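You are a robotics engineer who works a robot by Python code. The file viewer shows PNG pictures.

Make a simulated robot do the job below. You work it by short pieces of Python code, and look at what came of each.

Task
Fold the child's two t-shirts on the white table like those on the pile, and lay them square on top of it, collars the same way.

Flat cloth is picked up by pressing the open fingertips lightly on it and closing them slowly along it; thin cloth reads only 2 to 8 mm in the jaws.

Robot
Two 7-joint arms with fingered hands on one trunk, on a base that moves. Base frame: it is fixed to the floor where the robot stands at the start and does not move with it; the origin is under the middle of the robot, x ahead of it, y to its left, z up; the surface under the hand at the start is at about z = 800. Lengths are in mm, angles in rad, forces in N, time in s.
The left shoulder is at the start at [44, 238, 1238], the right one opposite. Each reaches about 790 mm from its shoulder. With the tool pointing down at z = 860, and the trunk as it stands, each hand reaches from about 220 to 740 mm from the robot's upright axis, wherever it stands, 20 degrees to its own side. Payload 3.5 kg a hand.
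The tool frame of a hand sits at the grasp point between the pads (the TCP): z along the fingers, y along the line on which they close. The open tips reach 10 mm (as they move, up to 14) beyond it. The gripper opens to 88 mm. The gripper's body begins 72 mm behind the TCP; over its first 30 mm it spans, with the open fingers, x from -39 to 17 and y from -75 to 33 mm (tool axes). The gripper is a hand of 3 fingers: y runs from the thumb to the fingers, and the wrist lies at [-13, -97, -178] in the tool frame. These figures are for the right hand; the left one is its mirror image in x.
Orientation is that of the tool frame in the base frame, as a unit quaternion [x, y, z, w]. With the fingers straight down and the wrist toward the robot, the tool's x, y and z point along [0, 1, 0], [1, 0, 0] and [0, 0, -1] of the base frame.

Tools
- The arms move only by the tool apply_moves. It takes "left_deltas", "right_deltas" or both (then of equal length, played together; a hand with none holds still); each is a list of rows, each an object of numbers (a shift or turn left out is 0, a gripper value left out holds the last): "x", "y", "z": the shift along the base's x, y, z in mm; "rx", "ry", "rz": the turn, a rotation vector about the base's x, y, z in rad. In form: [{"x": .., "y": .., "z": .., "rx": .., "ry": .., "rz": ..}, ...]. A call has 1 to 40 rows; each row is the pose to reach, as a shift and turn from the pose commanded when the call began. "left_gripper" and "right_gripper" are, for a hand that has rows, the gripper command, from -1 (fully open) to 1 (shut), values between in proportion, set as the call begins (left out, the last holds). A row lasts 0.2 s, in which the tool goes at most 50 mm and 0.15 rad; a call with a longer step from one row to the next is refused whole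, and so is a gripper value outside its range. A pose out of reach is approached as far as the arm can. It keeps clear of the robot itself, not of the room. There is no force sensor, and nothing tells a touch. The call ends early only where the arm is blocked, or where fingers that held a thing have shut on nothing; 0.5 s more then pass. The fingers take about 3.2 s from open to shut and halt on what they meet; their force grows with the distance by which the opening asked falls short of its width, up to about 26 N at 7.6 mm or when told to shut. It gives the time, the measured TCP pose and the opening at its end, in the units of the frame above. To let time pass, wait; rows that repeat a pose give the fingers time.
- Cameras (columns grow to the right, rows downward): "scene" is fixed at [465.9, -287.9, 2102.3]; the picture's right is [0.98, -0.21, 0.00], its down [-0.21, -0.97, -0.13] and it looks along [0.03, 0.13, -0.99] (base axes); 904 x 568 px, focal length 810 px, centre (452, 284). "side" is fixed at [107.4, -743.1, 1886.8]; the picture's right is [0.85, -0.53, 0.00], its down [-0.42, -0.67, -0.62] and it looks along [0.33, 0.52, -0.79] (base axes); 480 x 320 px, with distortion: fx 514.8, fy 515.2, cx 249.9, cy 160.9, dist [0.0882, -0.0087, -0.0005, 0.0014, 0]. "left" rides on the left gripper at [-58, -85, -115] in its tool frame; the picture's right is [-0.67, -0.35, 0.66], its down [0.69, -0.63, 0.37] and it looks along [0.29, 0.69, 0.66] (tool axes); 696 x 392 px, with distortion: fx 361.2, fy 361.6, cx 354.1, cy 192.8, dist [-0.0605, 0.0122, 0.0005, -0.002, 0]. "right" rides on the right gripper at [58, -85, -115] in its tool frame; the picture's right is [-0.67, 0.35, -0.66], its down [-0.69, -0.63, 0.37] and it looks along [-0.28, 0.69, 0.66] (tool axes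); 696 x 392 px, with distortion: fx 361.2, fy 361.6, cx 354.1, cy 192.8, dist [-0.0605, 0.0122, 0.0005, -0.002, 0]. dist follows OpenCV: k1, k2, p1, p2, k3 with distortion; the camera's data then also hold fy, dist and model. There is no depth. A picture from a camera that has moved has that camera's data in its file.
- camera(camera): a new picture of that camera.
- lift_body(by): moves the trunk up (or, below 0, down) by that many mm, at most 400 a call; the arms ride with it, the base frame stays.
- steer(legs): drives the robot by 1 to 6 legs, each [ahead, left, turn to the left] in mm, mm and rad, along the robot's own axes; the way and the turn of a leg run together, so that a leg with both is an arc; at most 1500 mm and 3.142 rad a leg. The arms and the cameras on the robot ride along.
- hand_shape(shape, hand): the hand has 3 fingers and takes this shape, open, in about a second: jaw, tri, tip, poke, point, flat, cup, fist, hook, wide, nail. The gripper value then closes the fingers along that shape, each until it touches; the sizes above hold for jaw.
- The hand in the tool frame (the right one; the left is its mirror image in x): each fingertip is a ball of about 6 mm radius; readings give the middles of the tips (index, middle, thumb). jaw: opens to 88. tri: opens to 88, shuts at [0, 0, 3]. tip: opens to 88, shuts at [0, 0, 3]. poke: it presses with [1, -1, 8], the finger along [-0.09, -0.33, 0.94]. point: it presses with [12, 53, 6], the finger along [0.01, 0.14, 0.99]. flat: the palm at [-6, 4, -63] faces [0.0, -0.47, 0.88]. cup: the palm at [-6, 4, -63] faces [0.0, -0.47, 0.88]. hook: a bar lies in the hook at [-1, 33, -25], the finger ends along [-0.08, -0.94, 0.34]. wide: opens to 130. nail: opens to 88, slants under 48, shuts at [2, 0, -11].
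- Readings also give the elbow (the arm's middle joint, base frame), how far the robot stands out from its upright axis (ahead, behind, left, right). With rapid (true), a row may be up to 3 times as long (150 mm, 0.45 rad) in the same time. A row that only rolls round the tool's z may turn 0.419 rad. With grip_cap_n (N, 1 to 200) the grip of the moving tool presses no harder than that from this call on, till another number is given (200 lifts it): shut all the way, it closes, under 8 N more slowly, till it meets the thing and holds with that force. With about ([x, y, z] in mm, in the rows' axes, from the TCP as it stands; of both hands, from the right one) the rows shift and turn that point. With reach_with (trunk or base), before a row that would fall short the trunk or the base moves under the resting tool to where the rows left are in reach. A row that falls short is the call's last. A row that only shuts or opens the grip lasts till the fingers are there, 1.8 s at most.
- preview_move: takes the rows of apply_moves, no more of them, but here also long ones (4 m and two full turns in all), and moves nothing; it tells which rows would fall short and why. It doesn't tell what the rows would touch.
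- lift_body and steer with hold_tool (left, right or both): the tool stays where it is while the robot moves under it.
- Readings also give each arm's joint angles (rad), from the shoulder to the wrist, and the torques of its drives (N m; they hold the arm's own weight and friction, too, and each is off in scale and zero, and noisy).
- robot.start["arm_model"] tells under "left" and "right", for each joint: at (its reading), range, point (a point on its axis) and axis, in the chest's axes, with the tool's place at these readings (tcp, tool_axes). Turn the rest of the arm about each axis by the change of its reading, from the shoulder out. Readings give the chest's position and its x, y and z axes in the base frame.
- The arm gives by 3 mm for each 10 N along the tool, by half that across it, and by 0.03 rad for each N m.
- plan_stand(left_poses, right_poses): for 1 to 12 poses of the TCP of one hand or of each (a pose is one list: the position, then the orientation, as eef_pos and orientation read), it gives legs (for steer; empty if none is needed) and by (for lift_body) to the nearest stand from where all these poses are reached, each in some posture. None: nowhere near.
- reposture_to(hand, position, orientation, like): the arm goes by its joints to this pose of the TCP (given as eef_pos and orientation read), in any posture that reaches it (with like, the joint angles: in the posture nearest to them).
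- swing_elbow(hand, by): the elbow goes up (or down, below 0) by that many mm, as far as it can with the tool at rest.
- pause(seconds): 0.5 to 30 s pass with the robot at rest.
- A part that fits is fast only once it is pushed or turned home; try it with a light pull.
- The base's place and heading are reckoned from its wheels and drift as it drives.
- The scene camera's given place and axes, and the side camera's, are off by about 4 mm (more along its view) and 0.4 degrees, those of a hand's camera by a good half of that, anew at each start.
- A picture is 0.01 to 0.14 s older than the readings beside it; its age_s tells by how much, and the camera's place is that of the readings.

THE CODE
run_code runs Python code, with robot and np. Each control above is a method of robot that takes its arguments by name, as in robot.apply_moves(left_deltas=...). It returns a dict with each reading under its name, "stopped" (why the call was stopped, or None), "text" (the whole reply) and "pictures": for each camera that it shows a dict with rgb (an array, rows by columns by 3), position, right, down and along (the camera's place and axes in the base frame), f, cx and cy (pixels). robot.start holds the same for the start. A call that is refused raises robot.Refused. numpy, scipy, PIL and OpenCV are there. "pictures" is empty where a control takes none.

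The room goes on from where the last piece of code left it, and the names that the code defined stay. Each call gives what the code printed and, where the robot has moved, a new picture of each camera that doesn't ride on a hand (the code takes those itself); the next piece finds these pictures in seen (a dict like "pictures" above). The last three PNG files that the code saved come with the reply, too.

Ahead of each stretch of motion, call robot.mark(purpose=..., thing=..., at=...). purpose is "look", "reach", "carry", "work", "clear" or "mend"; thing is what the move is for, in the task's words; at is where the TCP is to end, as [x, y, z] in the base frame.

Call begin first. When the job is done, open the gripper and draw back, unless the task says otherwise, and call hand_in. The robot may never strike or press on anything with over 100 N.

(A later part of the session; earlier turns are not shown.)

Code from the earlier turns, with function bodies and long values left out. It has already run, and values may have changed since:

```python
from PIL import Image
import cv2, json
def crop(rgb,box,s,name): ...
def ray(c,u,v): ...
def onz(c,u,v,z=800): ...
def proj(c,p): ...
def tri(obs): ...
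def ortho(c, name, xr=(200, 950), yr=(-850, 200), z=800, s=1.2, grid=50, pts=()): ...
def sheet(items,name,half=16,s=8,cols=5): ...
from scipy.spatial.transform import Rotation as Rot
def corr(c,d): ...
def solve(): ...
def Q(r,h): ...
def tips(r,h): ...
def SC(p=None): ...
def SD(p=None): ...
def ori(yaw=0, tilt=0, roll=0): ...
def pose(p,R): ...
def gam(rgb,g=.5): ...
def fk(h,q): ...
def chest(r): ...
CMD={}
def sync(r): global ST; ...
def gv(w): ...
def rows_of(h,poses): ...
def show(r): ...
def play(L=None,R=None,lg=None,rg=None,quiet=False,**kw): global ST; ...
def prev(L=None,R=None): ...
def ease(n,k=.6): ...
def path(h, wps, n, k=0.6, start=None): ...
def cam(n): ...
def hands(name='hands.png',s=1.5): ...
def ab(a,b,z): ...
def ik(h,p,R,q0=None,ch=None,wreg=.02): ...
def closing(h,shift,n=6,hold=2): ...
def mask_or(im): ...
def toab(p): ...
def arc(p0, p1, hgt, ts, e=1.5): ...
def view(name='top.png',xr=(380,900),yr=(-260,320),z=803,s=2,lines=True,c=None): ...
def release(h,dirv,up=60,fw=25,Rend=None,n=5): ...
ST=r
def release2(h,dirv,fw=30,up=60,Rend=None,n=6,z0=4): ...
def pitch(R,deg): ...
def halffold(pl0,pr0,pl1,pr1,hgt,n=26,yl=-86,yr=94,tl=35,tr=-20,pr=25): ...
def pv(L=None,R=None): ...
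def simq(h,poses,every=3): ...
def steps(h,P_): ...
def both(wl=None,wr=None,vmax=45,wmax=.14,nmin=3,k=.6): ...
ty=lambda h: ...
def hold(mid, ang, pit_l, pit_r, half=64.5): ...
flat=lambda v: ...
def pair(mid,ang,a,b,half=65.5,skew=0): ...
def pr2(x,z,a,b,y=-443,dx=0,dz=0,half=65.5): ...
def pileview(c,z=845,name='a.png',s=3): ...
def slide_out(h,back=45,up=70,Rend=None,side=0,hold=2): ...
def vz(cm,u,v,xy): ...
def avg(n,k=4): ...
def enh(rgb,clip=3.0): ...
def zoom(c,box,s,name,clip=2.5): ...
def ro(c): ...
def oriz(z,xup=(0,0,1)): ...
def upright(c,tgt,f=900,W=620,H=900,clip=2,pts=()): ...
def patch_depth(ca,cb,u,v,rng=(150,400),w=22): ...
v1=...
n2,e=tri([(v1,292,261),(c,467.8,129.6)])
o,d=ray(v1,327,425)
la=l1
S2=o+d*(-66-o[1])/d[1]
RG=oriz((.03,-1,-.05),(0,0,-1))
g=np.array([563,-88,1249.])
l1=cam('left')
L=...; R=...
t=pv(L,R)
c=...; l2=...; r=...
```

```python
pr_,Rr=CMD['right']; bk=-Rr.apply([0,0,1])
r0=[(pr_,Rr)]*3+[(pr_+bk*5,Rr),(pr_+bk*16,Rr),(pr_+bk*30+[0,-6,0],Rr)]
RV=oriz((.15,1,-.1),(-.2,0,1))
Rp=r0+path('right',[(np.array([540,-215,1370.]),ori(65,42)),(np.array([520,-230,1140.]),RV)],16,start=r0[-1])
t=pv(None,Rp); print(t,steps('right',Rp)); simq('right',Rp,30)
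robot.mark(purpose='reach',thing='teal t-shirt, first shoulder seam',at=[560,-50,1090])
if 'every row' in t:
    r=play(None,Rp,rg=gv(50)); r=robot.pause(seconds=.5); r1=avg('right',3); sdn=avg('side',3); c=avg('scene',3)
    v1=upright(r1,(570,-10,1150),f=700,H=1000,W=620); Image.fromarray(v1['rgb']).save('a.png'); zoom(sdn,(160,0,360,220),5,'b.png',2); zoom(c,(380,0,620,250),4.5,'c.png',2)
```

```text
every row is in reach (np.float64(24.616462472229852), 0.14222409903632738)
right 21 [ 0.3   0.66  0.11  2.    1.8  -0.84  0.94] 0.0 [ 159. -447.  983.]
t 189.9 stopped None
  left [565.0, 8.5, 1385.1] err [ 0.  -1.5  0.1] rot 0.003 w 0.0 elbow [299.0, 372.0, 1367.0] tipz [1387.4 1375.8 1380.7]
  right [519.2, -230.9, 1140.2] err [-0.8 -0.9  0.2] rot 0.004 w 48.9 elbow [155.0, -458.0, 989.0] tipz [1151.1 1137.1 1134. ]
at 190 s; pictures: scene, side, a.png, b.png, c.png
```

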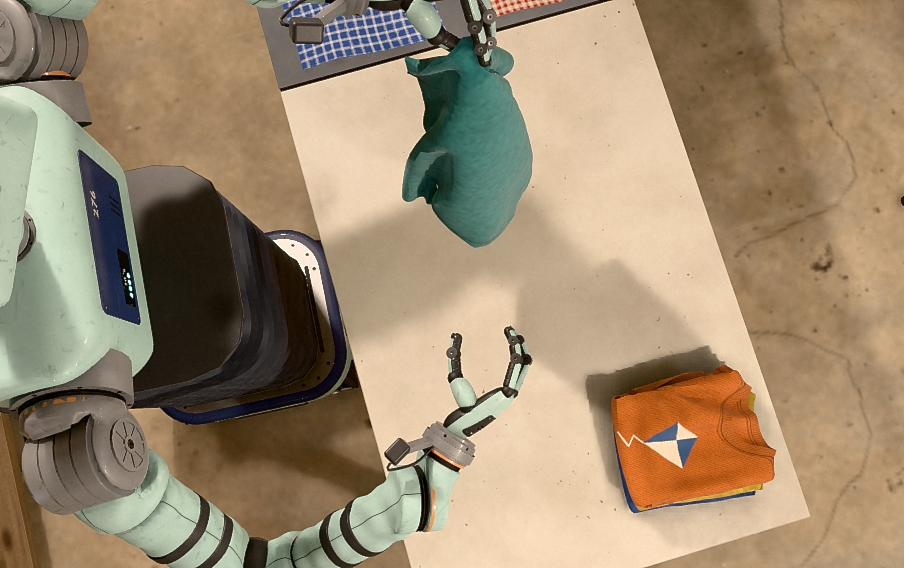

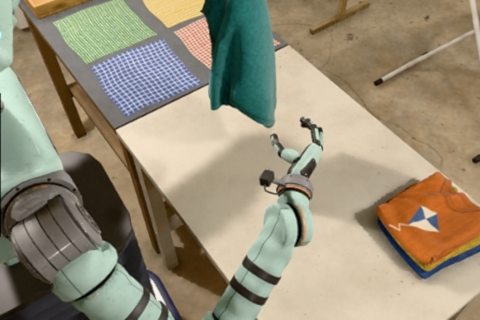

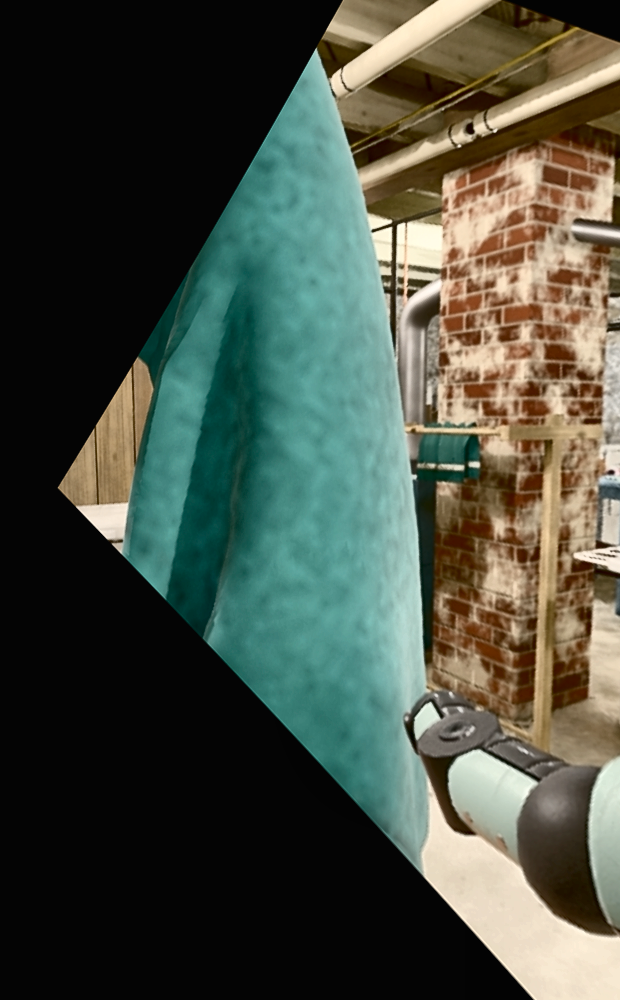

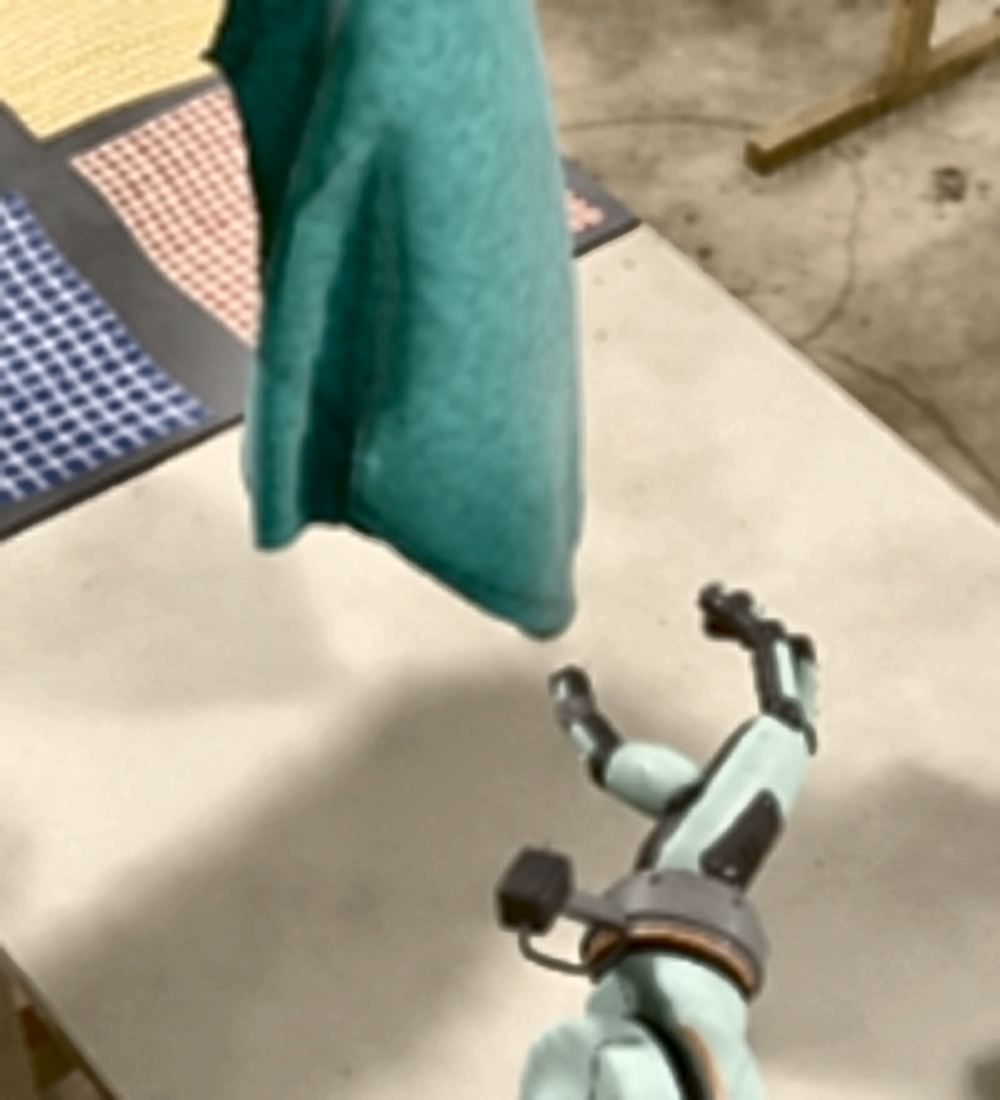

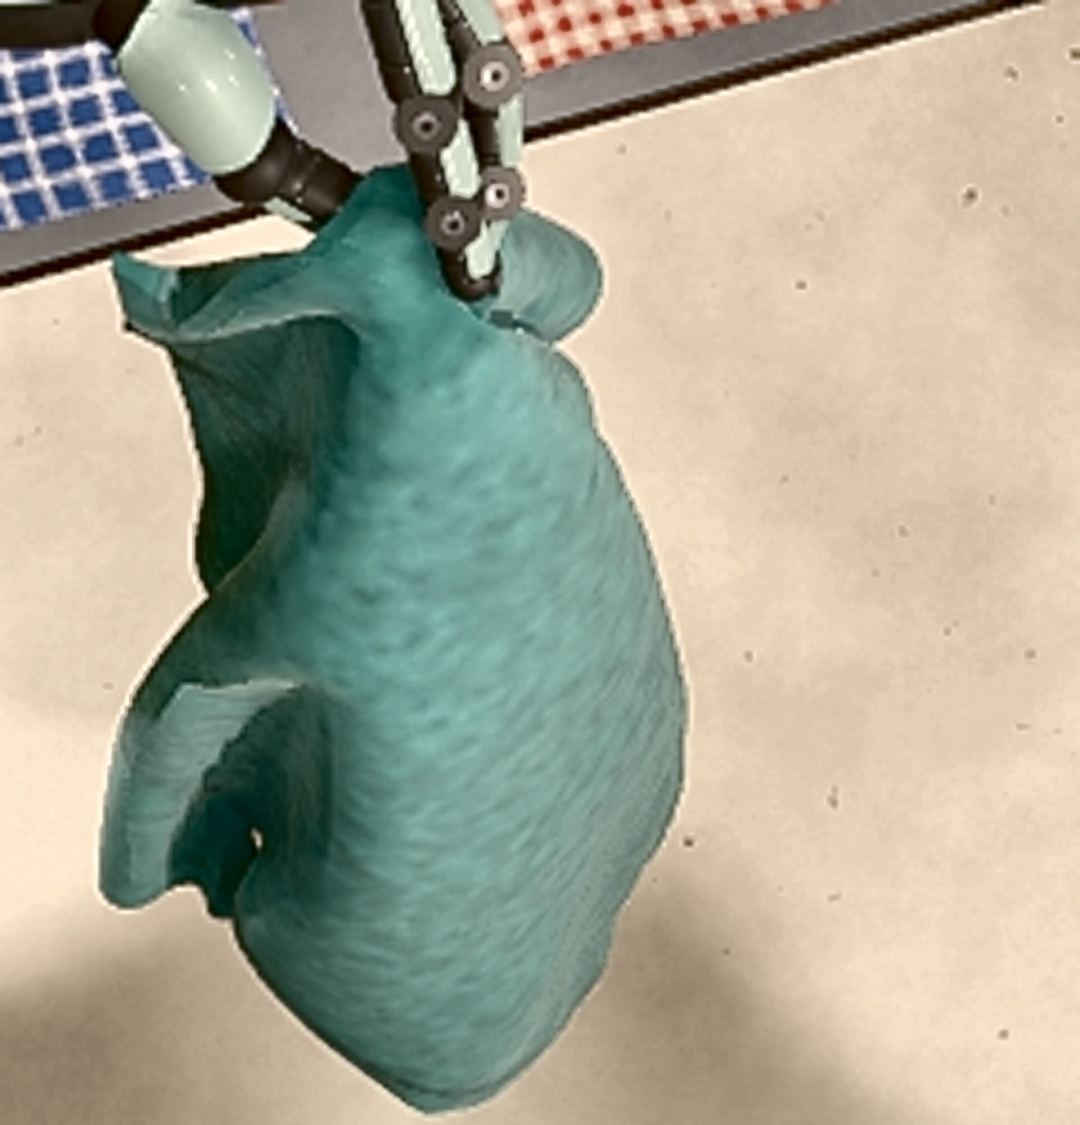

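```python
pl,Rl=CMD['left']
for a in (65,50,40):
    L,R=both([(np.array([640,0,1395.]),Rot.from_euler('z',a,degrees=True)*Rl)],[(np.array([520,-205,1115.]),oriz((.35,1,-.1),(-.2,0,1)))],vmax=20,wmax=.09)
    t=pv(L,R); print(a,len(L),t)
    if 'every row' in t: break
simq('left',L,30)
if 'every row' in t:
    r=play(L,R); print(r['left_joint angles']); r1=avg('right',3); sdn=avg('side',3); c=avg('scene',3)
    v1=upright(r1,(630,-30,1150),f=800,H=1000,W=620); Image.fromarray(v1['rgb']).save('a.png'); zoom(sdn,(180,0,380,220),5,'b.png',2); zoom(c,(440,0,680,250),4.5,'c.png',2)
```

```text
65 17 every row is in reach
left 16 [ 1.88  0.14 -0.61  0.97  0.9  -2.67  2.97] 0.0 [ 365.  109. 1296.]
t 194.9 stopped None
  left [639.3, -1.6, 1395.3] err [-0.7 -1.6  0.3] rot 0.007 w 0.0 elbow [365.0, 114.0, 1301.0] tipz [1397.6 1386.9 1391.2]
  right [519.2, -206.9, 1115.0] err [-0.8 -1.9  0. ] rot 0.005 w 48.9 elbow [136.0, -416.0, 953.0] tipz [1125.6 1111.6 1109. ]
[1.892, 0.162, -0.646, 0.995, 0.991, -2.726, 3.035]
at 195 s; pictures: scene, side, a.png, b.png, c.png
```

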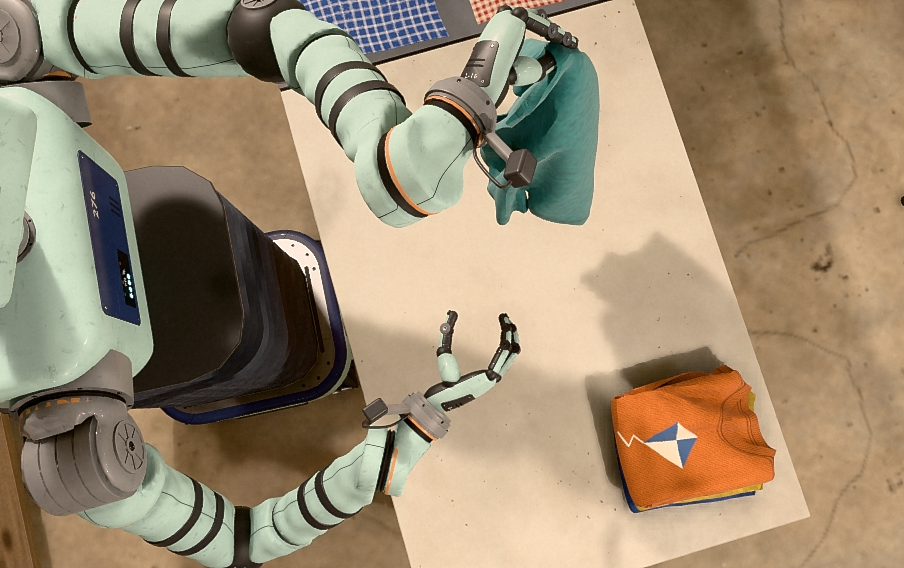

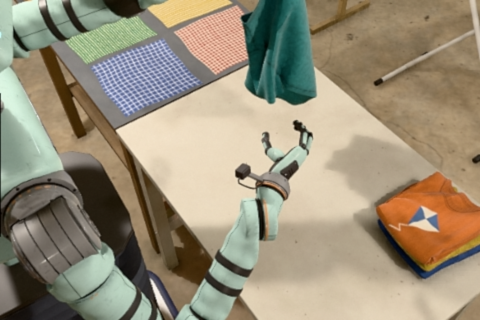

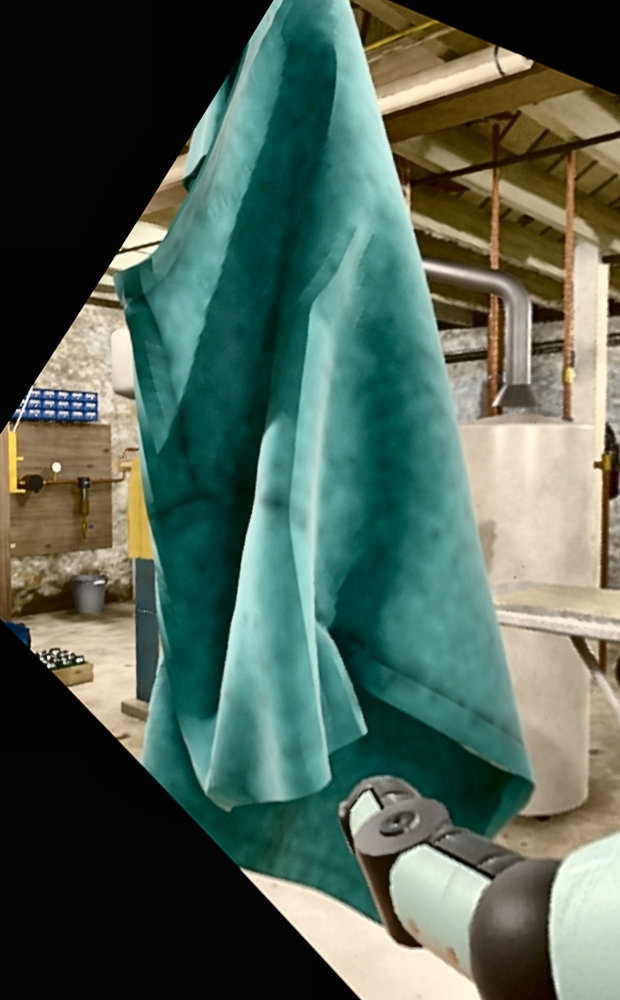

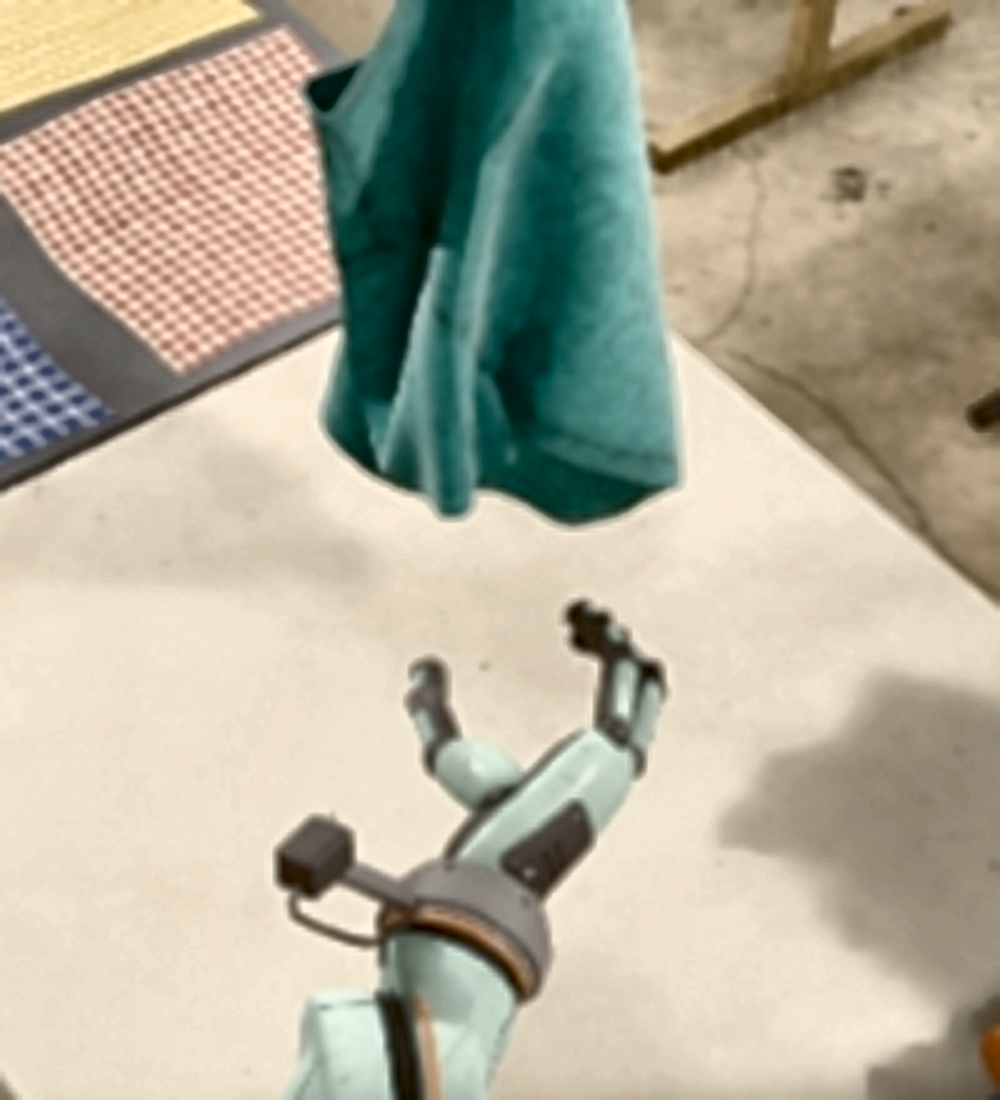

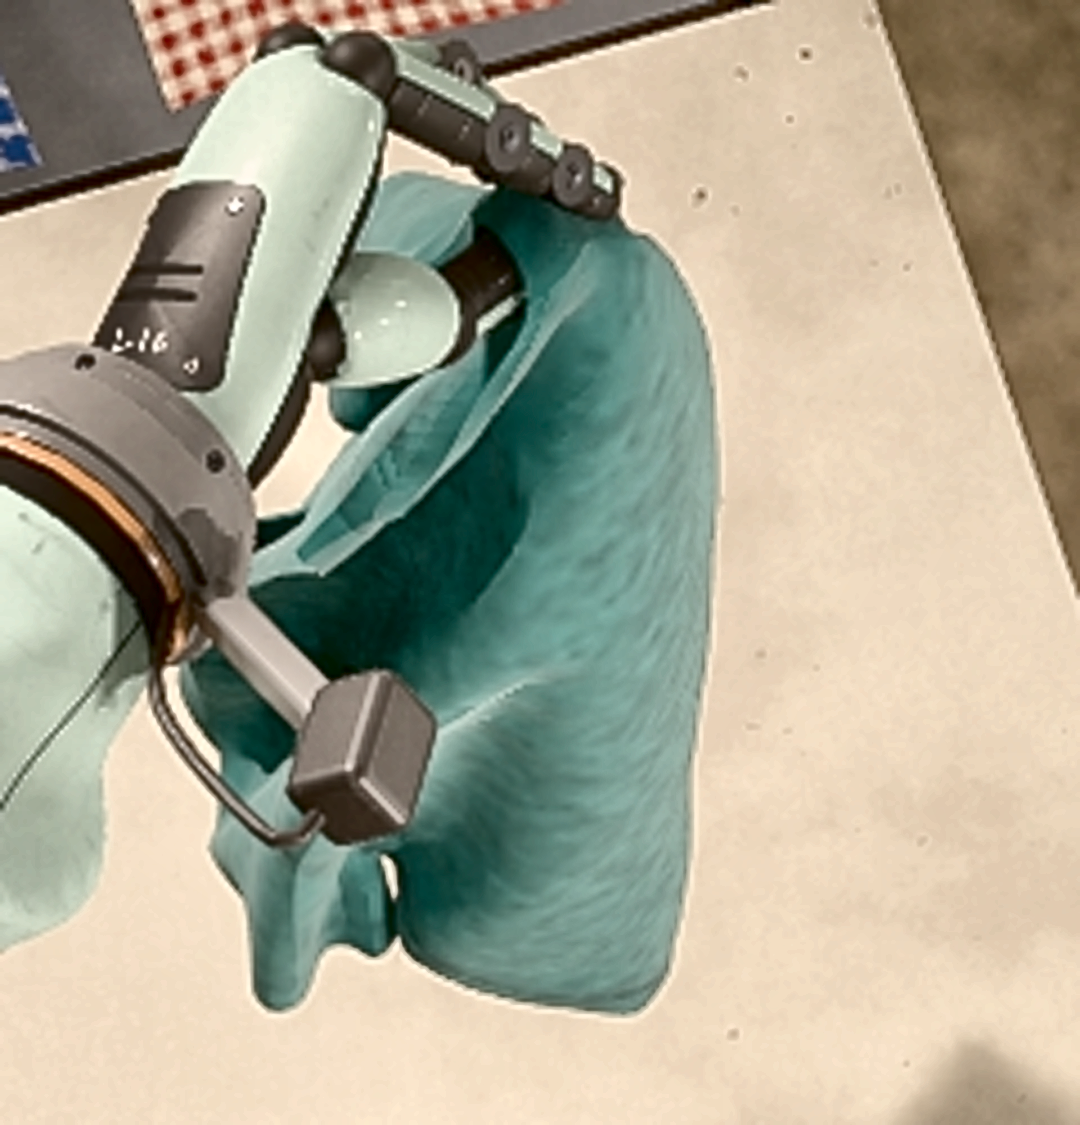

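```python
r1=avg('right',4); sdn=avg('side',4); c=avg('scene',4); l1=avg('left',4)
v1=upright(r1,(630,-30,1150),f=800,H=1000,W=620)
Image.fromarray(v1['rgb']).save('a.png')
zoom(sdn,(150,0,370,200),4,'b.png')
zoom(c,(380,0,780,260),3,'c.png')
print(r1['position'],r1['along'])
```

```text
[ 393.3 -279.5 1167. ] [ 0.9054  0.3677 -0.2125]
at 196 s; pictures: a.png, b.png, c.png
```

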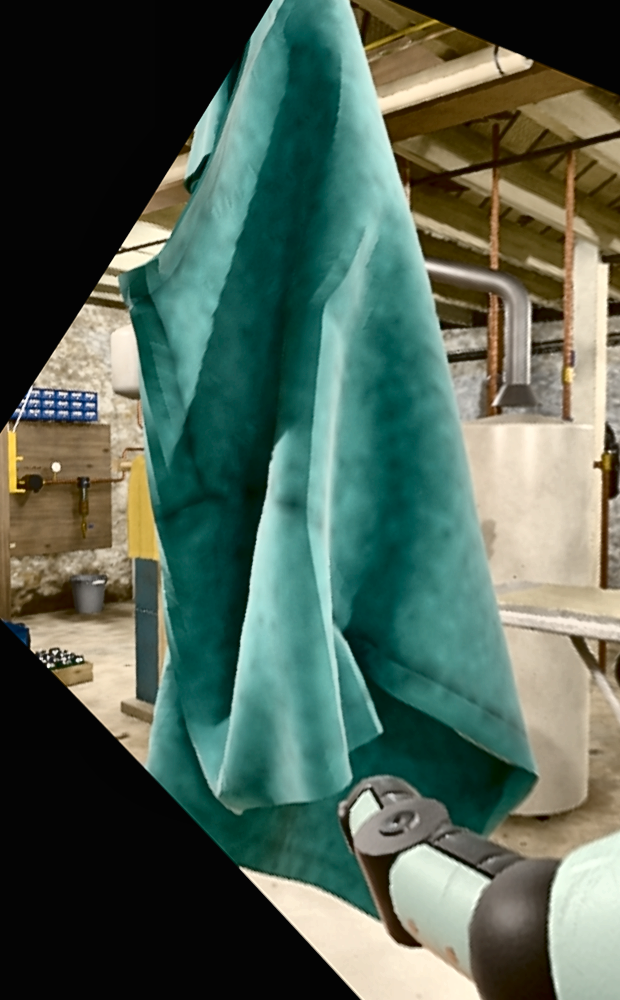

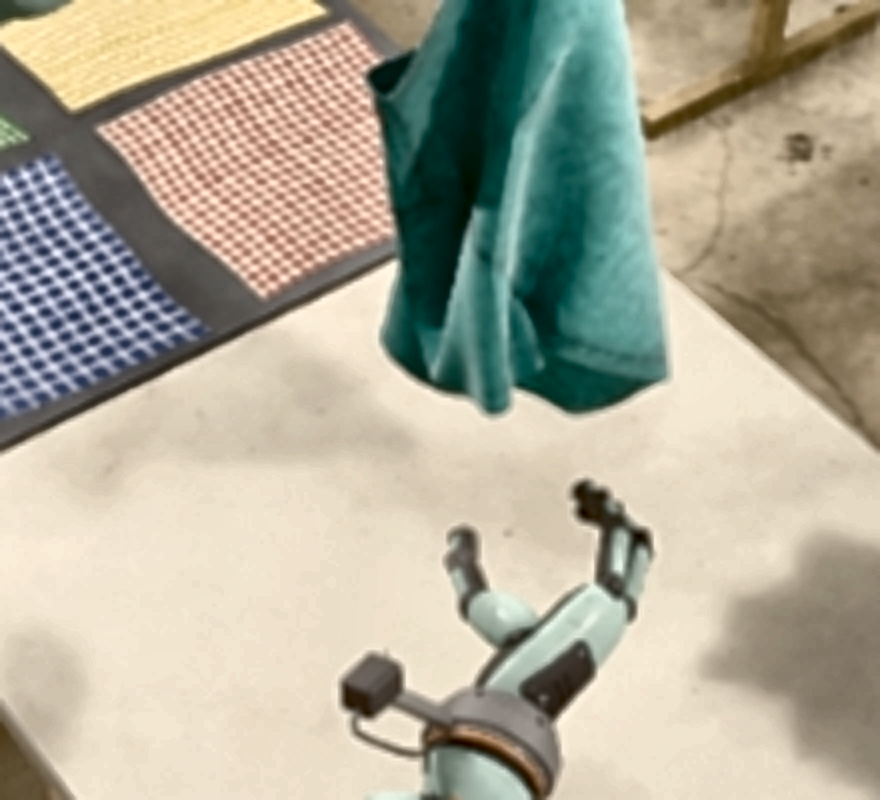

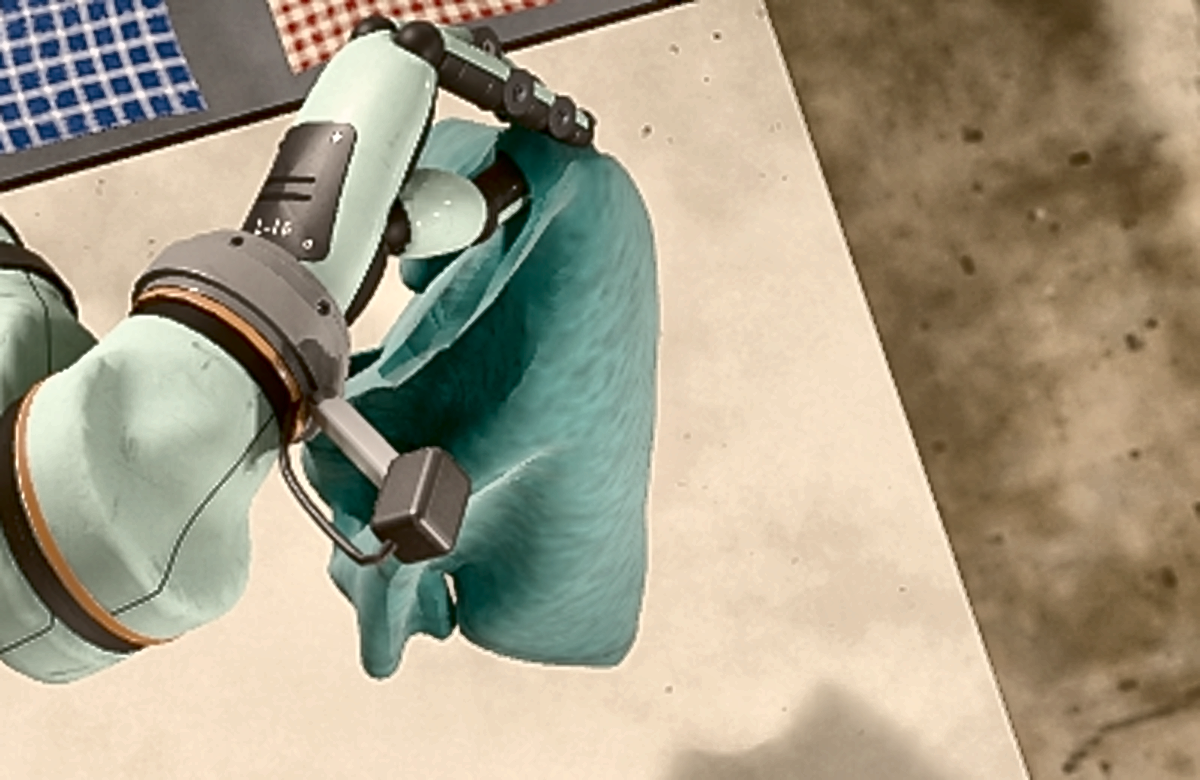

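```python
print(tri([(v1,120,275),(sdn,242,18)]))
print(tri([(v1,535,775),(sdn,150+668/4,375/4)]))
print(tri([(v1,350,783),(sdn,150+510/4,405/4)]))
print(tri([(v1,381,732),(sdn,150+544/4,365/4)]))
# epipolar lines for silhouette points
im=np.array(Image.fromarray(sdn['rgb']).crop((220,0,330,120))); s=8
im=enh(gam(cv2.resize(im,None,fx=s,fy=s,interpolation=cv2.INTER_CUBIC),.75),2.5)
for (u,v) in [(135,340),(150,430),(163,512),(170,600),(177,680),(222,805)]:
    o,d=ray(v1,u,v)
    for t in range(240,400,10):
        p=o+d*t; q=proj(sdn,p); cv2.circle(im,(int((q[0]-220+.5)*s),int((q[1]+.5)*s)),3 if t%50 else 5,(255,0,0),-1)
Image.fromarray(im).save('b.png')
v2=upright(r1,(590,-20,1165),f=1300,H=1000,W=700); Image.fromarray(v2['rgb']).save('a.png')
Image.fromarray(enh(gam(l1['rgb'],.75),2)).resize((1392,784)).save('c.png')
```

```text
(array([ 5.53918261e+02, -2.27549897e-01,  1.23868882e+03]), [array([-5.8, -0.2]), array([ 1.1, -0. ])])
(array([ 693.69535833,  -99.90150176, 1033.62863809]), [array([-5.2, -3.3]), array([0.7, 0.7])])
(array([ 591.23799393,  -87.59193996, 1054.86224698]), [array([-7.2, -2.5]), array([1.1, 0.5])])
(array([ 619.33388393,  -78.14969196, 1063.78328662]), [array([-4.7, -1.7]), array([0.7, 0.4])])
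at 196 s; pictures: b.png, a.png, c.png
```

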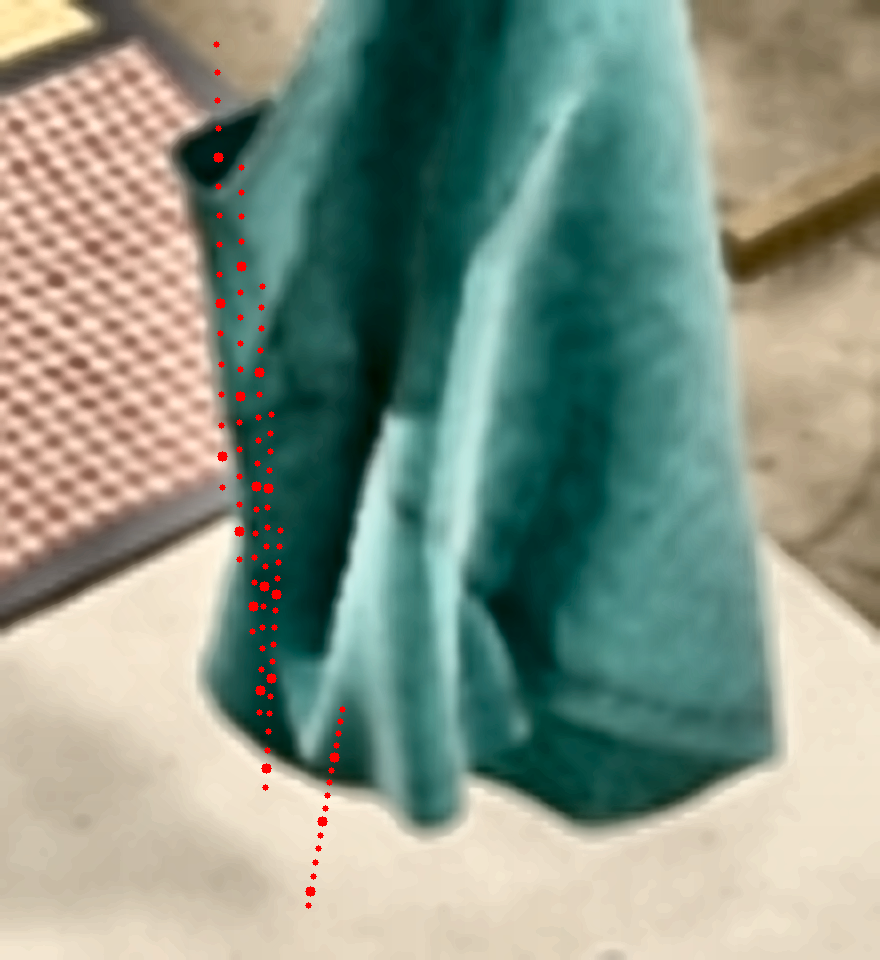

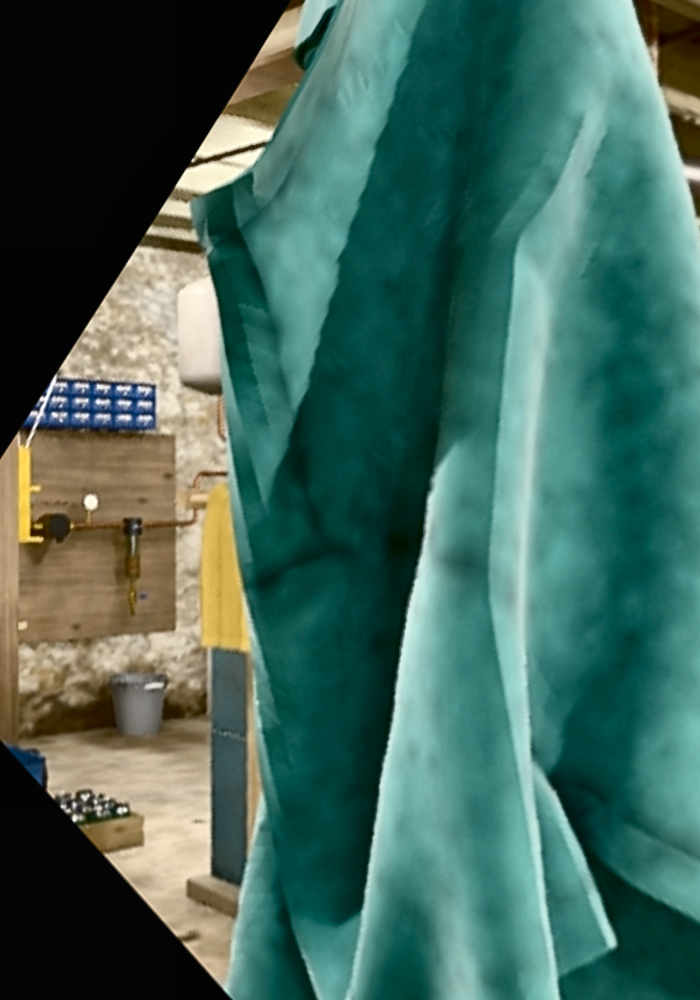

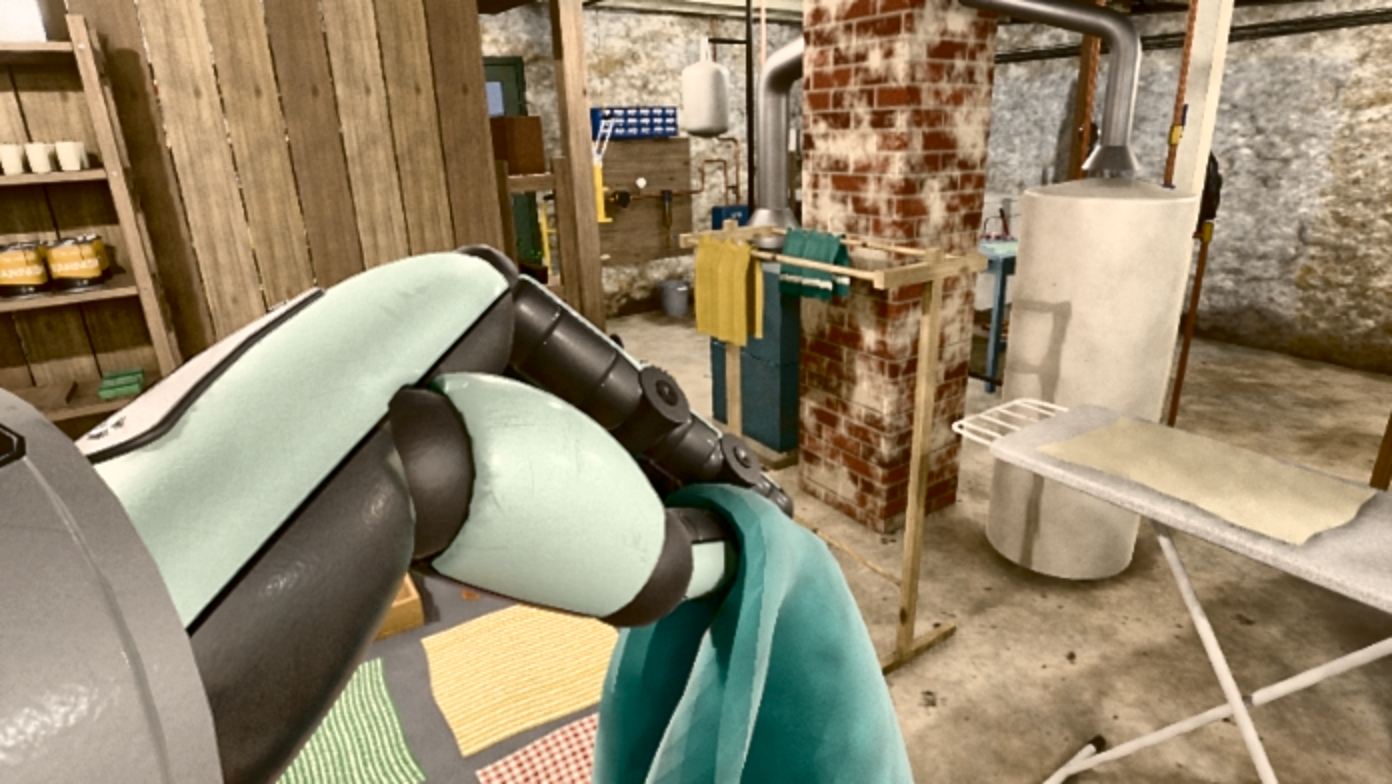

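```python
print(tri([(v1,163,512),(sdn,250.1,50.7)]))
print(tri([(v1,222,805),(sdn,257.7,94)]))
def hd(a,dz=-.1,xup=(-.2,0,1)): return oriz((np.cos(np.radians(a)),np.sin(np.radians(a)),dz),xup)
print(ST['right_joint angles'], [j['range'] for j in robot.start['arm_model']['right']['joints']] if 'joints' in robot.start['arm_model']['right'] else robot.start['arm_model']['right'].keys())
for a in (15,25,35):
    Rr=hd(a); z_=Rr.apply([0,0,1]); G=np.array([588,0,1131.])
    _,R=both(None,[(G-z_*95,Rr),(G,Rr)])
    print(a); simq('right',R,every=6); pv(None,R)
```

```text
(array([5.73130082e+02, 2.89365133e-01, 1.14595730e+03]), [array([-4.8, -0.1]), array([0.9, 0. ])])
(array([ 582.03448246,  -23.00870795, 1028.71001394]), [array([-10.3,  -1. ]), array([1.7, 0.3])])
[0.22, 0.531, 0.038, 2.147, 1.264, -0.737, 1.225] dict_keys(['at', 'range', 'point', 'axis', 'slides', 'tcp', 'tool_axes'])
15
right 5 [ 0.11 -0.37 -0.43  2.31 -0.33 -1.    1.76] 0.0 [  93. -145.  931.]
right 11 [ 0.6  -0.37 -0.54  1.67 -0.82 -1.56  2.76] 0.0 [ 205. -128.  974.]
right 12 [ 0.66 -0.37 -0.49  1.59 -0.82 -1.53  2.79] 0.0 [ 218. -128.  982.]
25
right 5 [ 0.14 -0.37 -0.47  2.26 -0.46 -1.04  1.88] 0.0 [ 102. -144.  932.]
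right 10 [ 0.55 -0.37 -0.44  1.72 -0.8  -1.24  2.5 ] 0.0 [ 196. -133.  967.]
35
right 5 [ 0.18 -0.37 -0.45  2.23 -0.42 -1.03  1.85] 0.0 [ 111. -144.  934.]
right 9 [ 0.48 -0.37 -0.37  1.82 -0.64 -1.    2.18] 0.0 [ 182. -137.  958.]
at 196 s; pictures: scene, side
```

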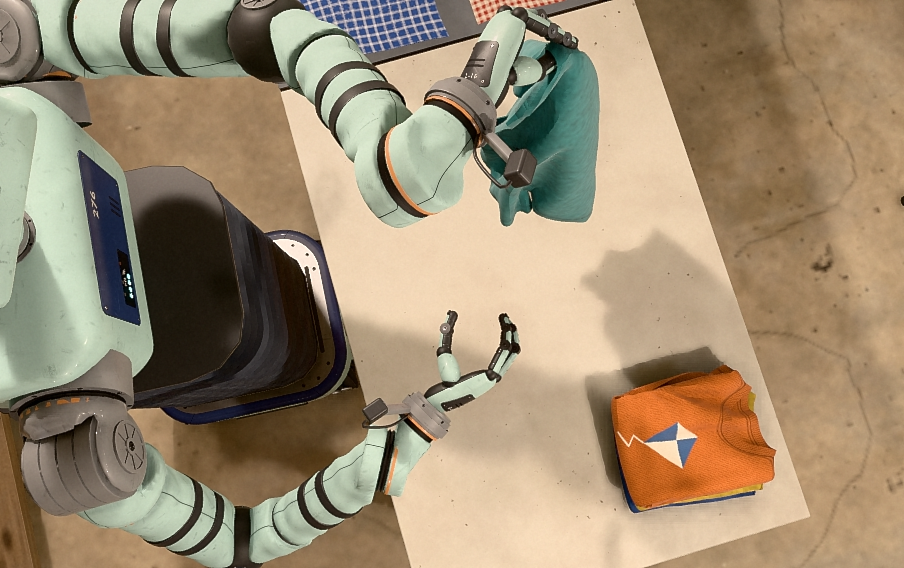

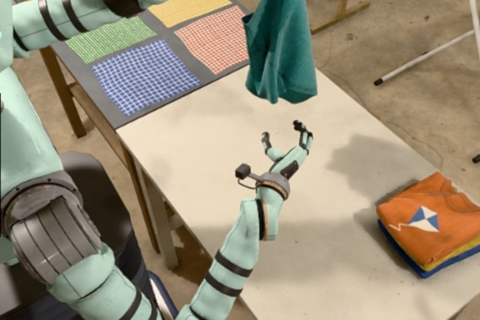

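```python
for a in (20,30):
    Rr=hd(a); z_=Rr.apply([0,0,1]); G=np.array([588,0,1131.])
    _,R=both(None,[(G-z_*95,Rr),(G,Rr)])
    print(a, robot.preview_move(right_deltas=rows_of('right',R))['text'][:900])
print(robot.start['arm_model']['right']['range'])
```

```text
20 every row is in reach
right fingertips at the last pose, as now bent (base frame): [[601.0, -29.0, 1138.0], [600.0, -30.0, 1124.0], [578.0, 29.0, 1129.0]]
30 every row is in reach
right fingertips at the last pose, as now bent (base frame): [[606.0, -26.0, 1139.0], [605.0, -27.0, 1125.0], [573.0, 27.0, 1128.0]]
[[-1.15192, 2.96706], [-0.40143, 2.56563], [-2.56563, 2.56563], [0.03491, 2.51327], [-2.86234, 2.86234], [-2.86234, 2.86234], [-3.00197, 3.00197]]
at 196 s; pictures: scene, side
```

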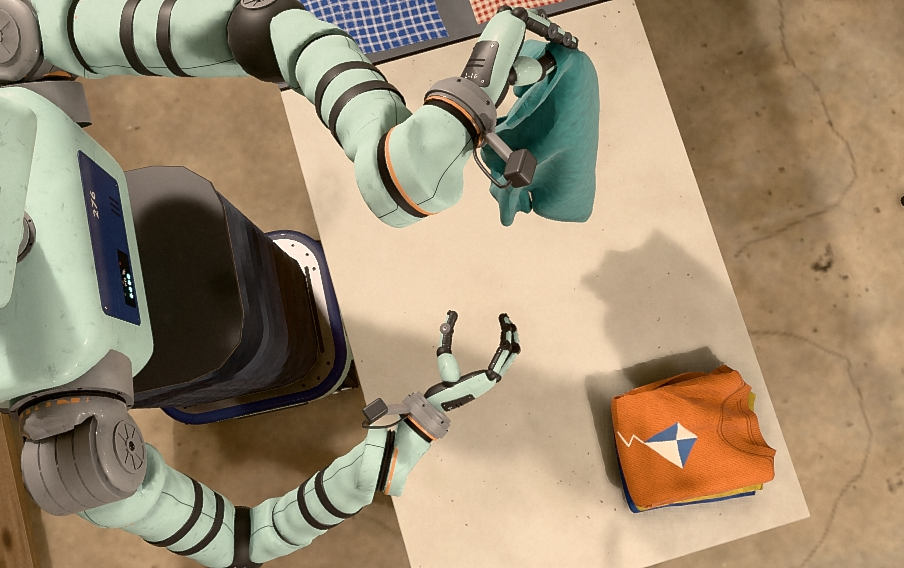

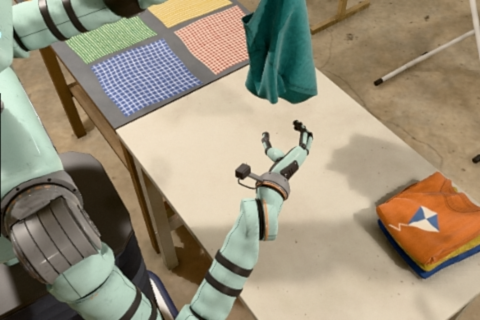

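```python
robot.mark(purpose='reach',thing='teal t-shirt',at=[588,0,1131])
Rr=hd(30); z_=Rr.apply([0,0,1]); G=np.array([588,0,1131.])
_,R=both(None,[(np.array([512,-45,1135.]),Rr)])
r=play(None,R,rg=gv(42))
r2=avg('right',4); print(r2['position'])
v2=upright(r2,(590,-10,1150),f=800,H=900,W=700); Image.fromarray(v2['rgb']).save('a.png')
sdn=avg('side',3); zoom(sdn,(150,0,370,200),4,'b.png')
```

```text
t 198.8 stopped None
  left [639.8, -0.1, 1395.1] err [-0.2 -0.1  0.1] rot 0.006 w 0.0 elbow [365.0, 113.0, 1301.0] tipz [1397.4 1386.7 1391. ]
  right [511.6, -46.0, 1135.4] err [-0.4 -1.   0.4] rot 0.005 w 41.3 elbow [193.0, -226.0, 934.0] tipz [1142.6 1130.  1132.4]
[ 371.6  -21.5 1196.1]
at 200 s; pictures: scene, side, a.png, b.png
```

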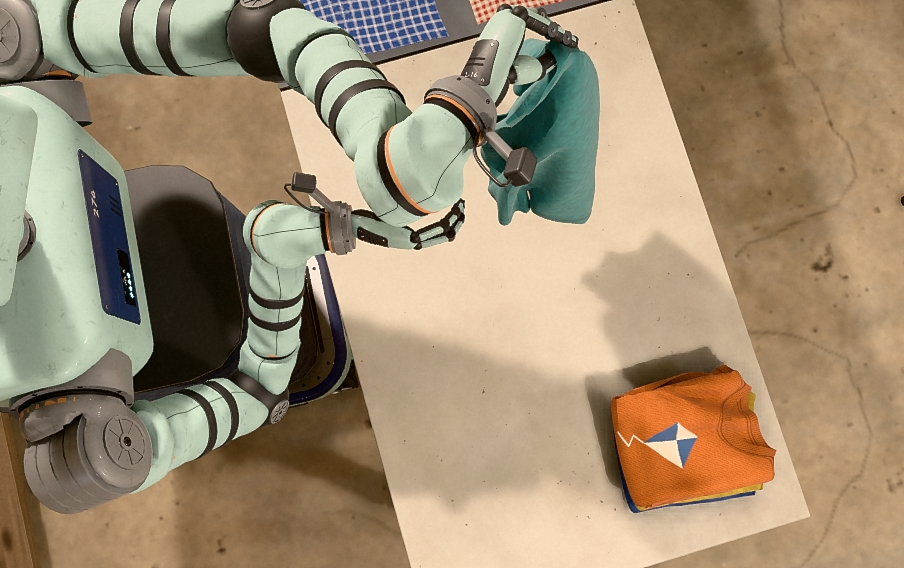

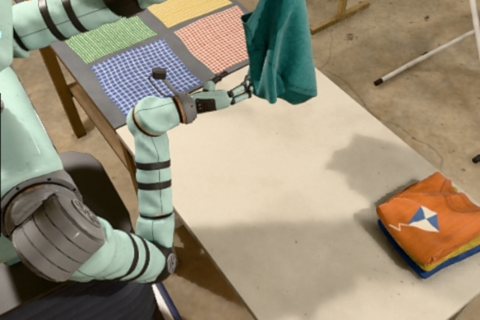

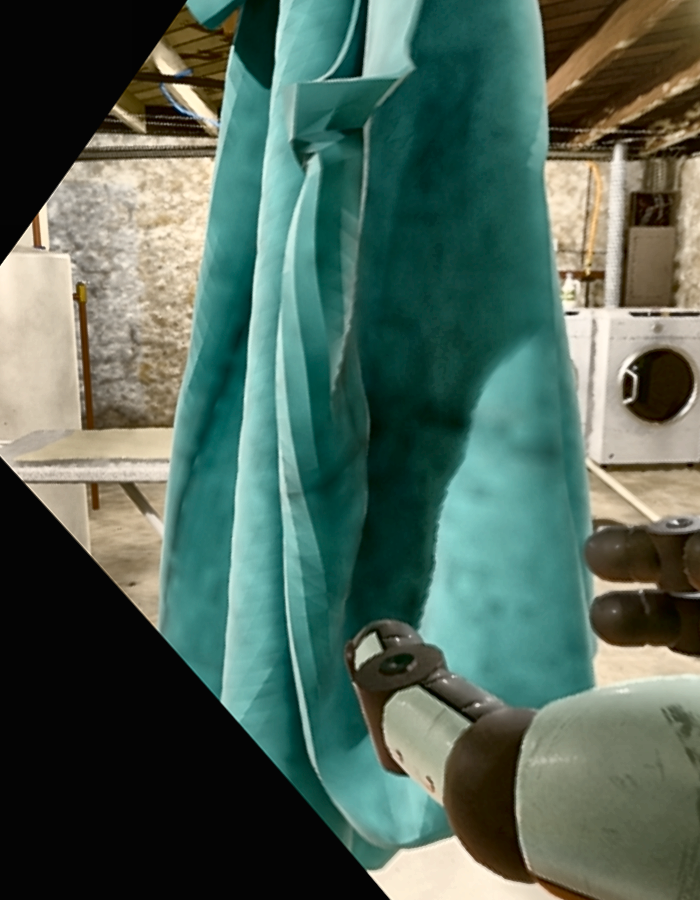

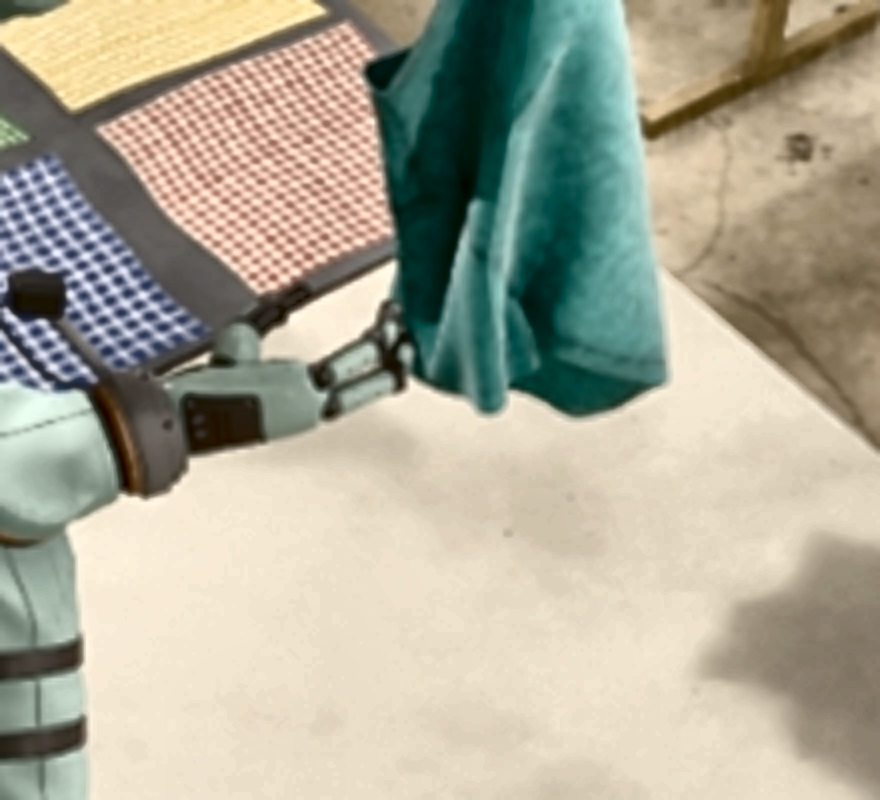

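```python
v2=upright(r2,(580,-5,1140),f=1300,H=1000,W=760); im=v2['rgb'].copy()
for (u,v) in [(120,275),(135,340),(150,430),(163,512),(170,600),(177,680),(222,805),(240,505),(272,465),(325,315)]:
    o,d=ray(v1,u,v)
    for t in range(260,400,10):
        p=o+d*t; q=proj(v2,p); cv2.circle(im,(int(q[0]),int(q[1])),2 if t%50 else 4,(255,0,0),-1)
Image.fromarray(im).save('a.png'); Image.fromarray(v2['rgb']).save('b.png')
v1b=upright(r1,(585,-5,1140),f=2000,H=1000,W=760); Image.fromarray(v1b['rgb']).save('c.png')
```

```text
at 200 s; pictures: a.png, b.png, c.png
```

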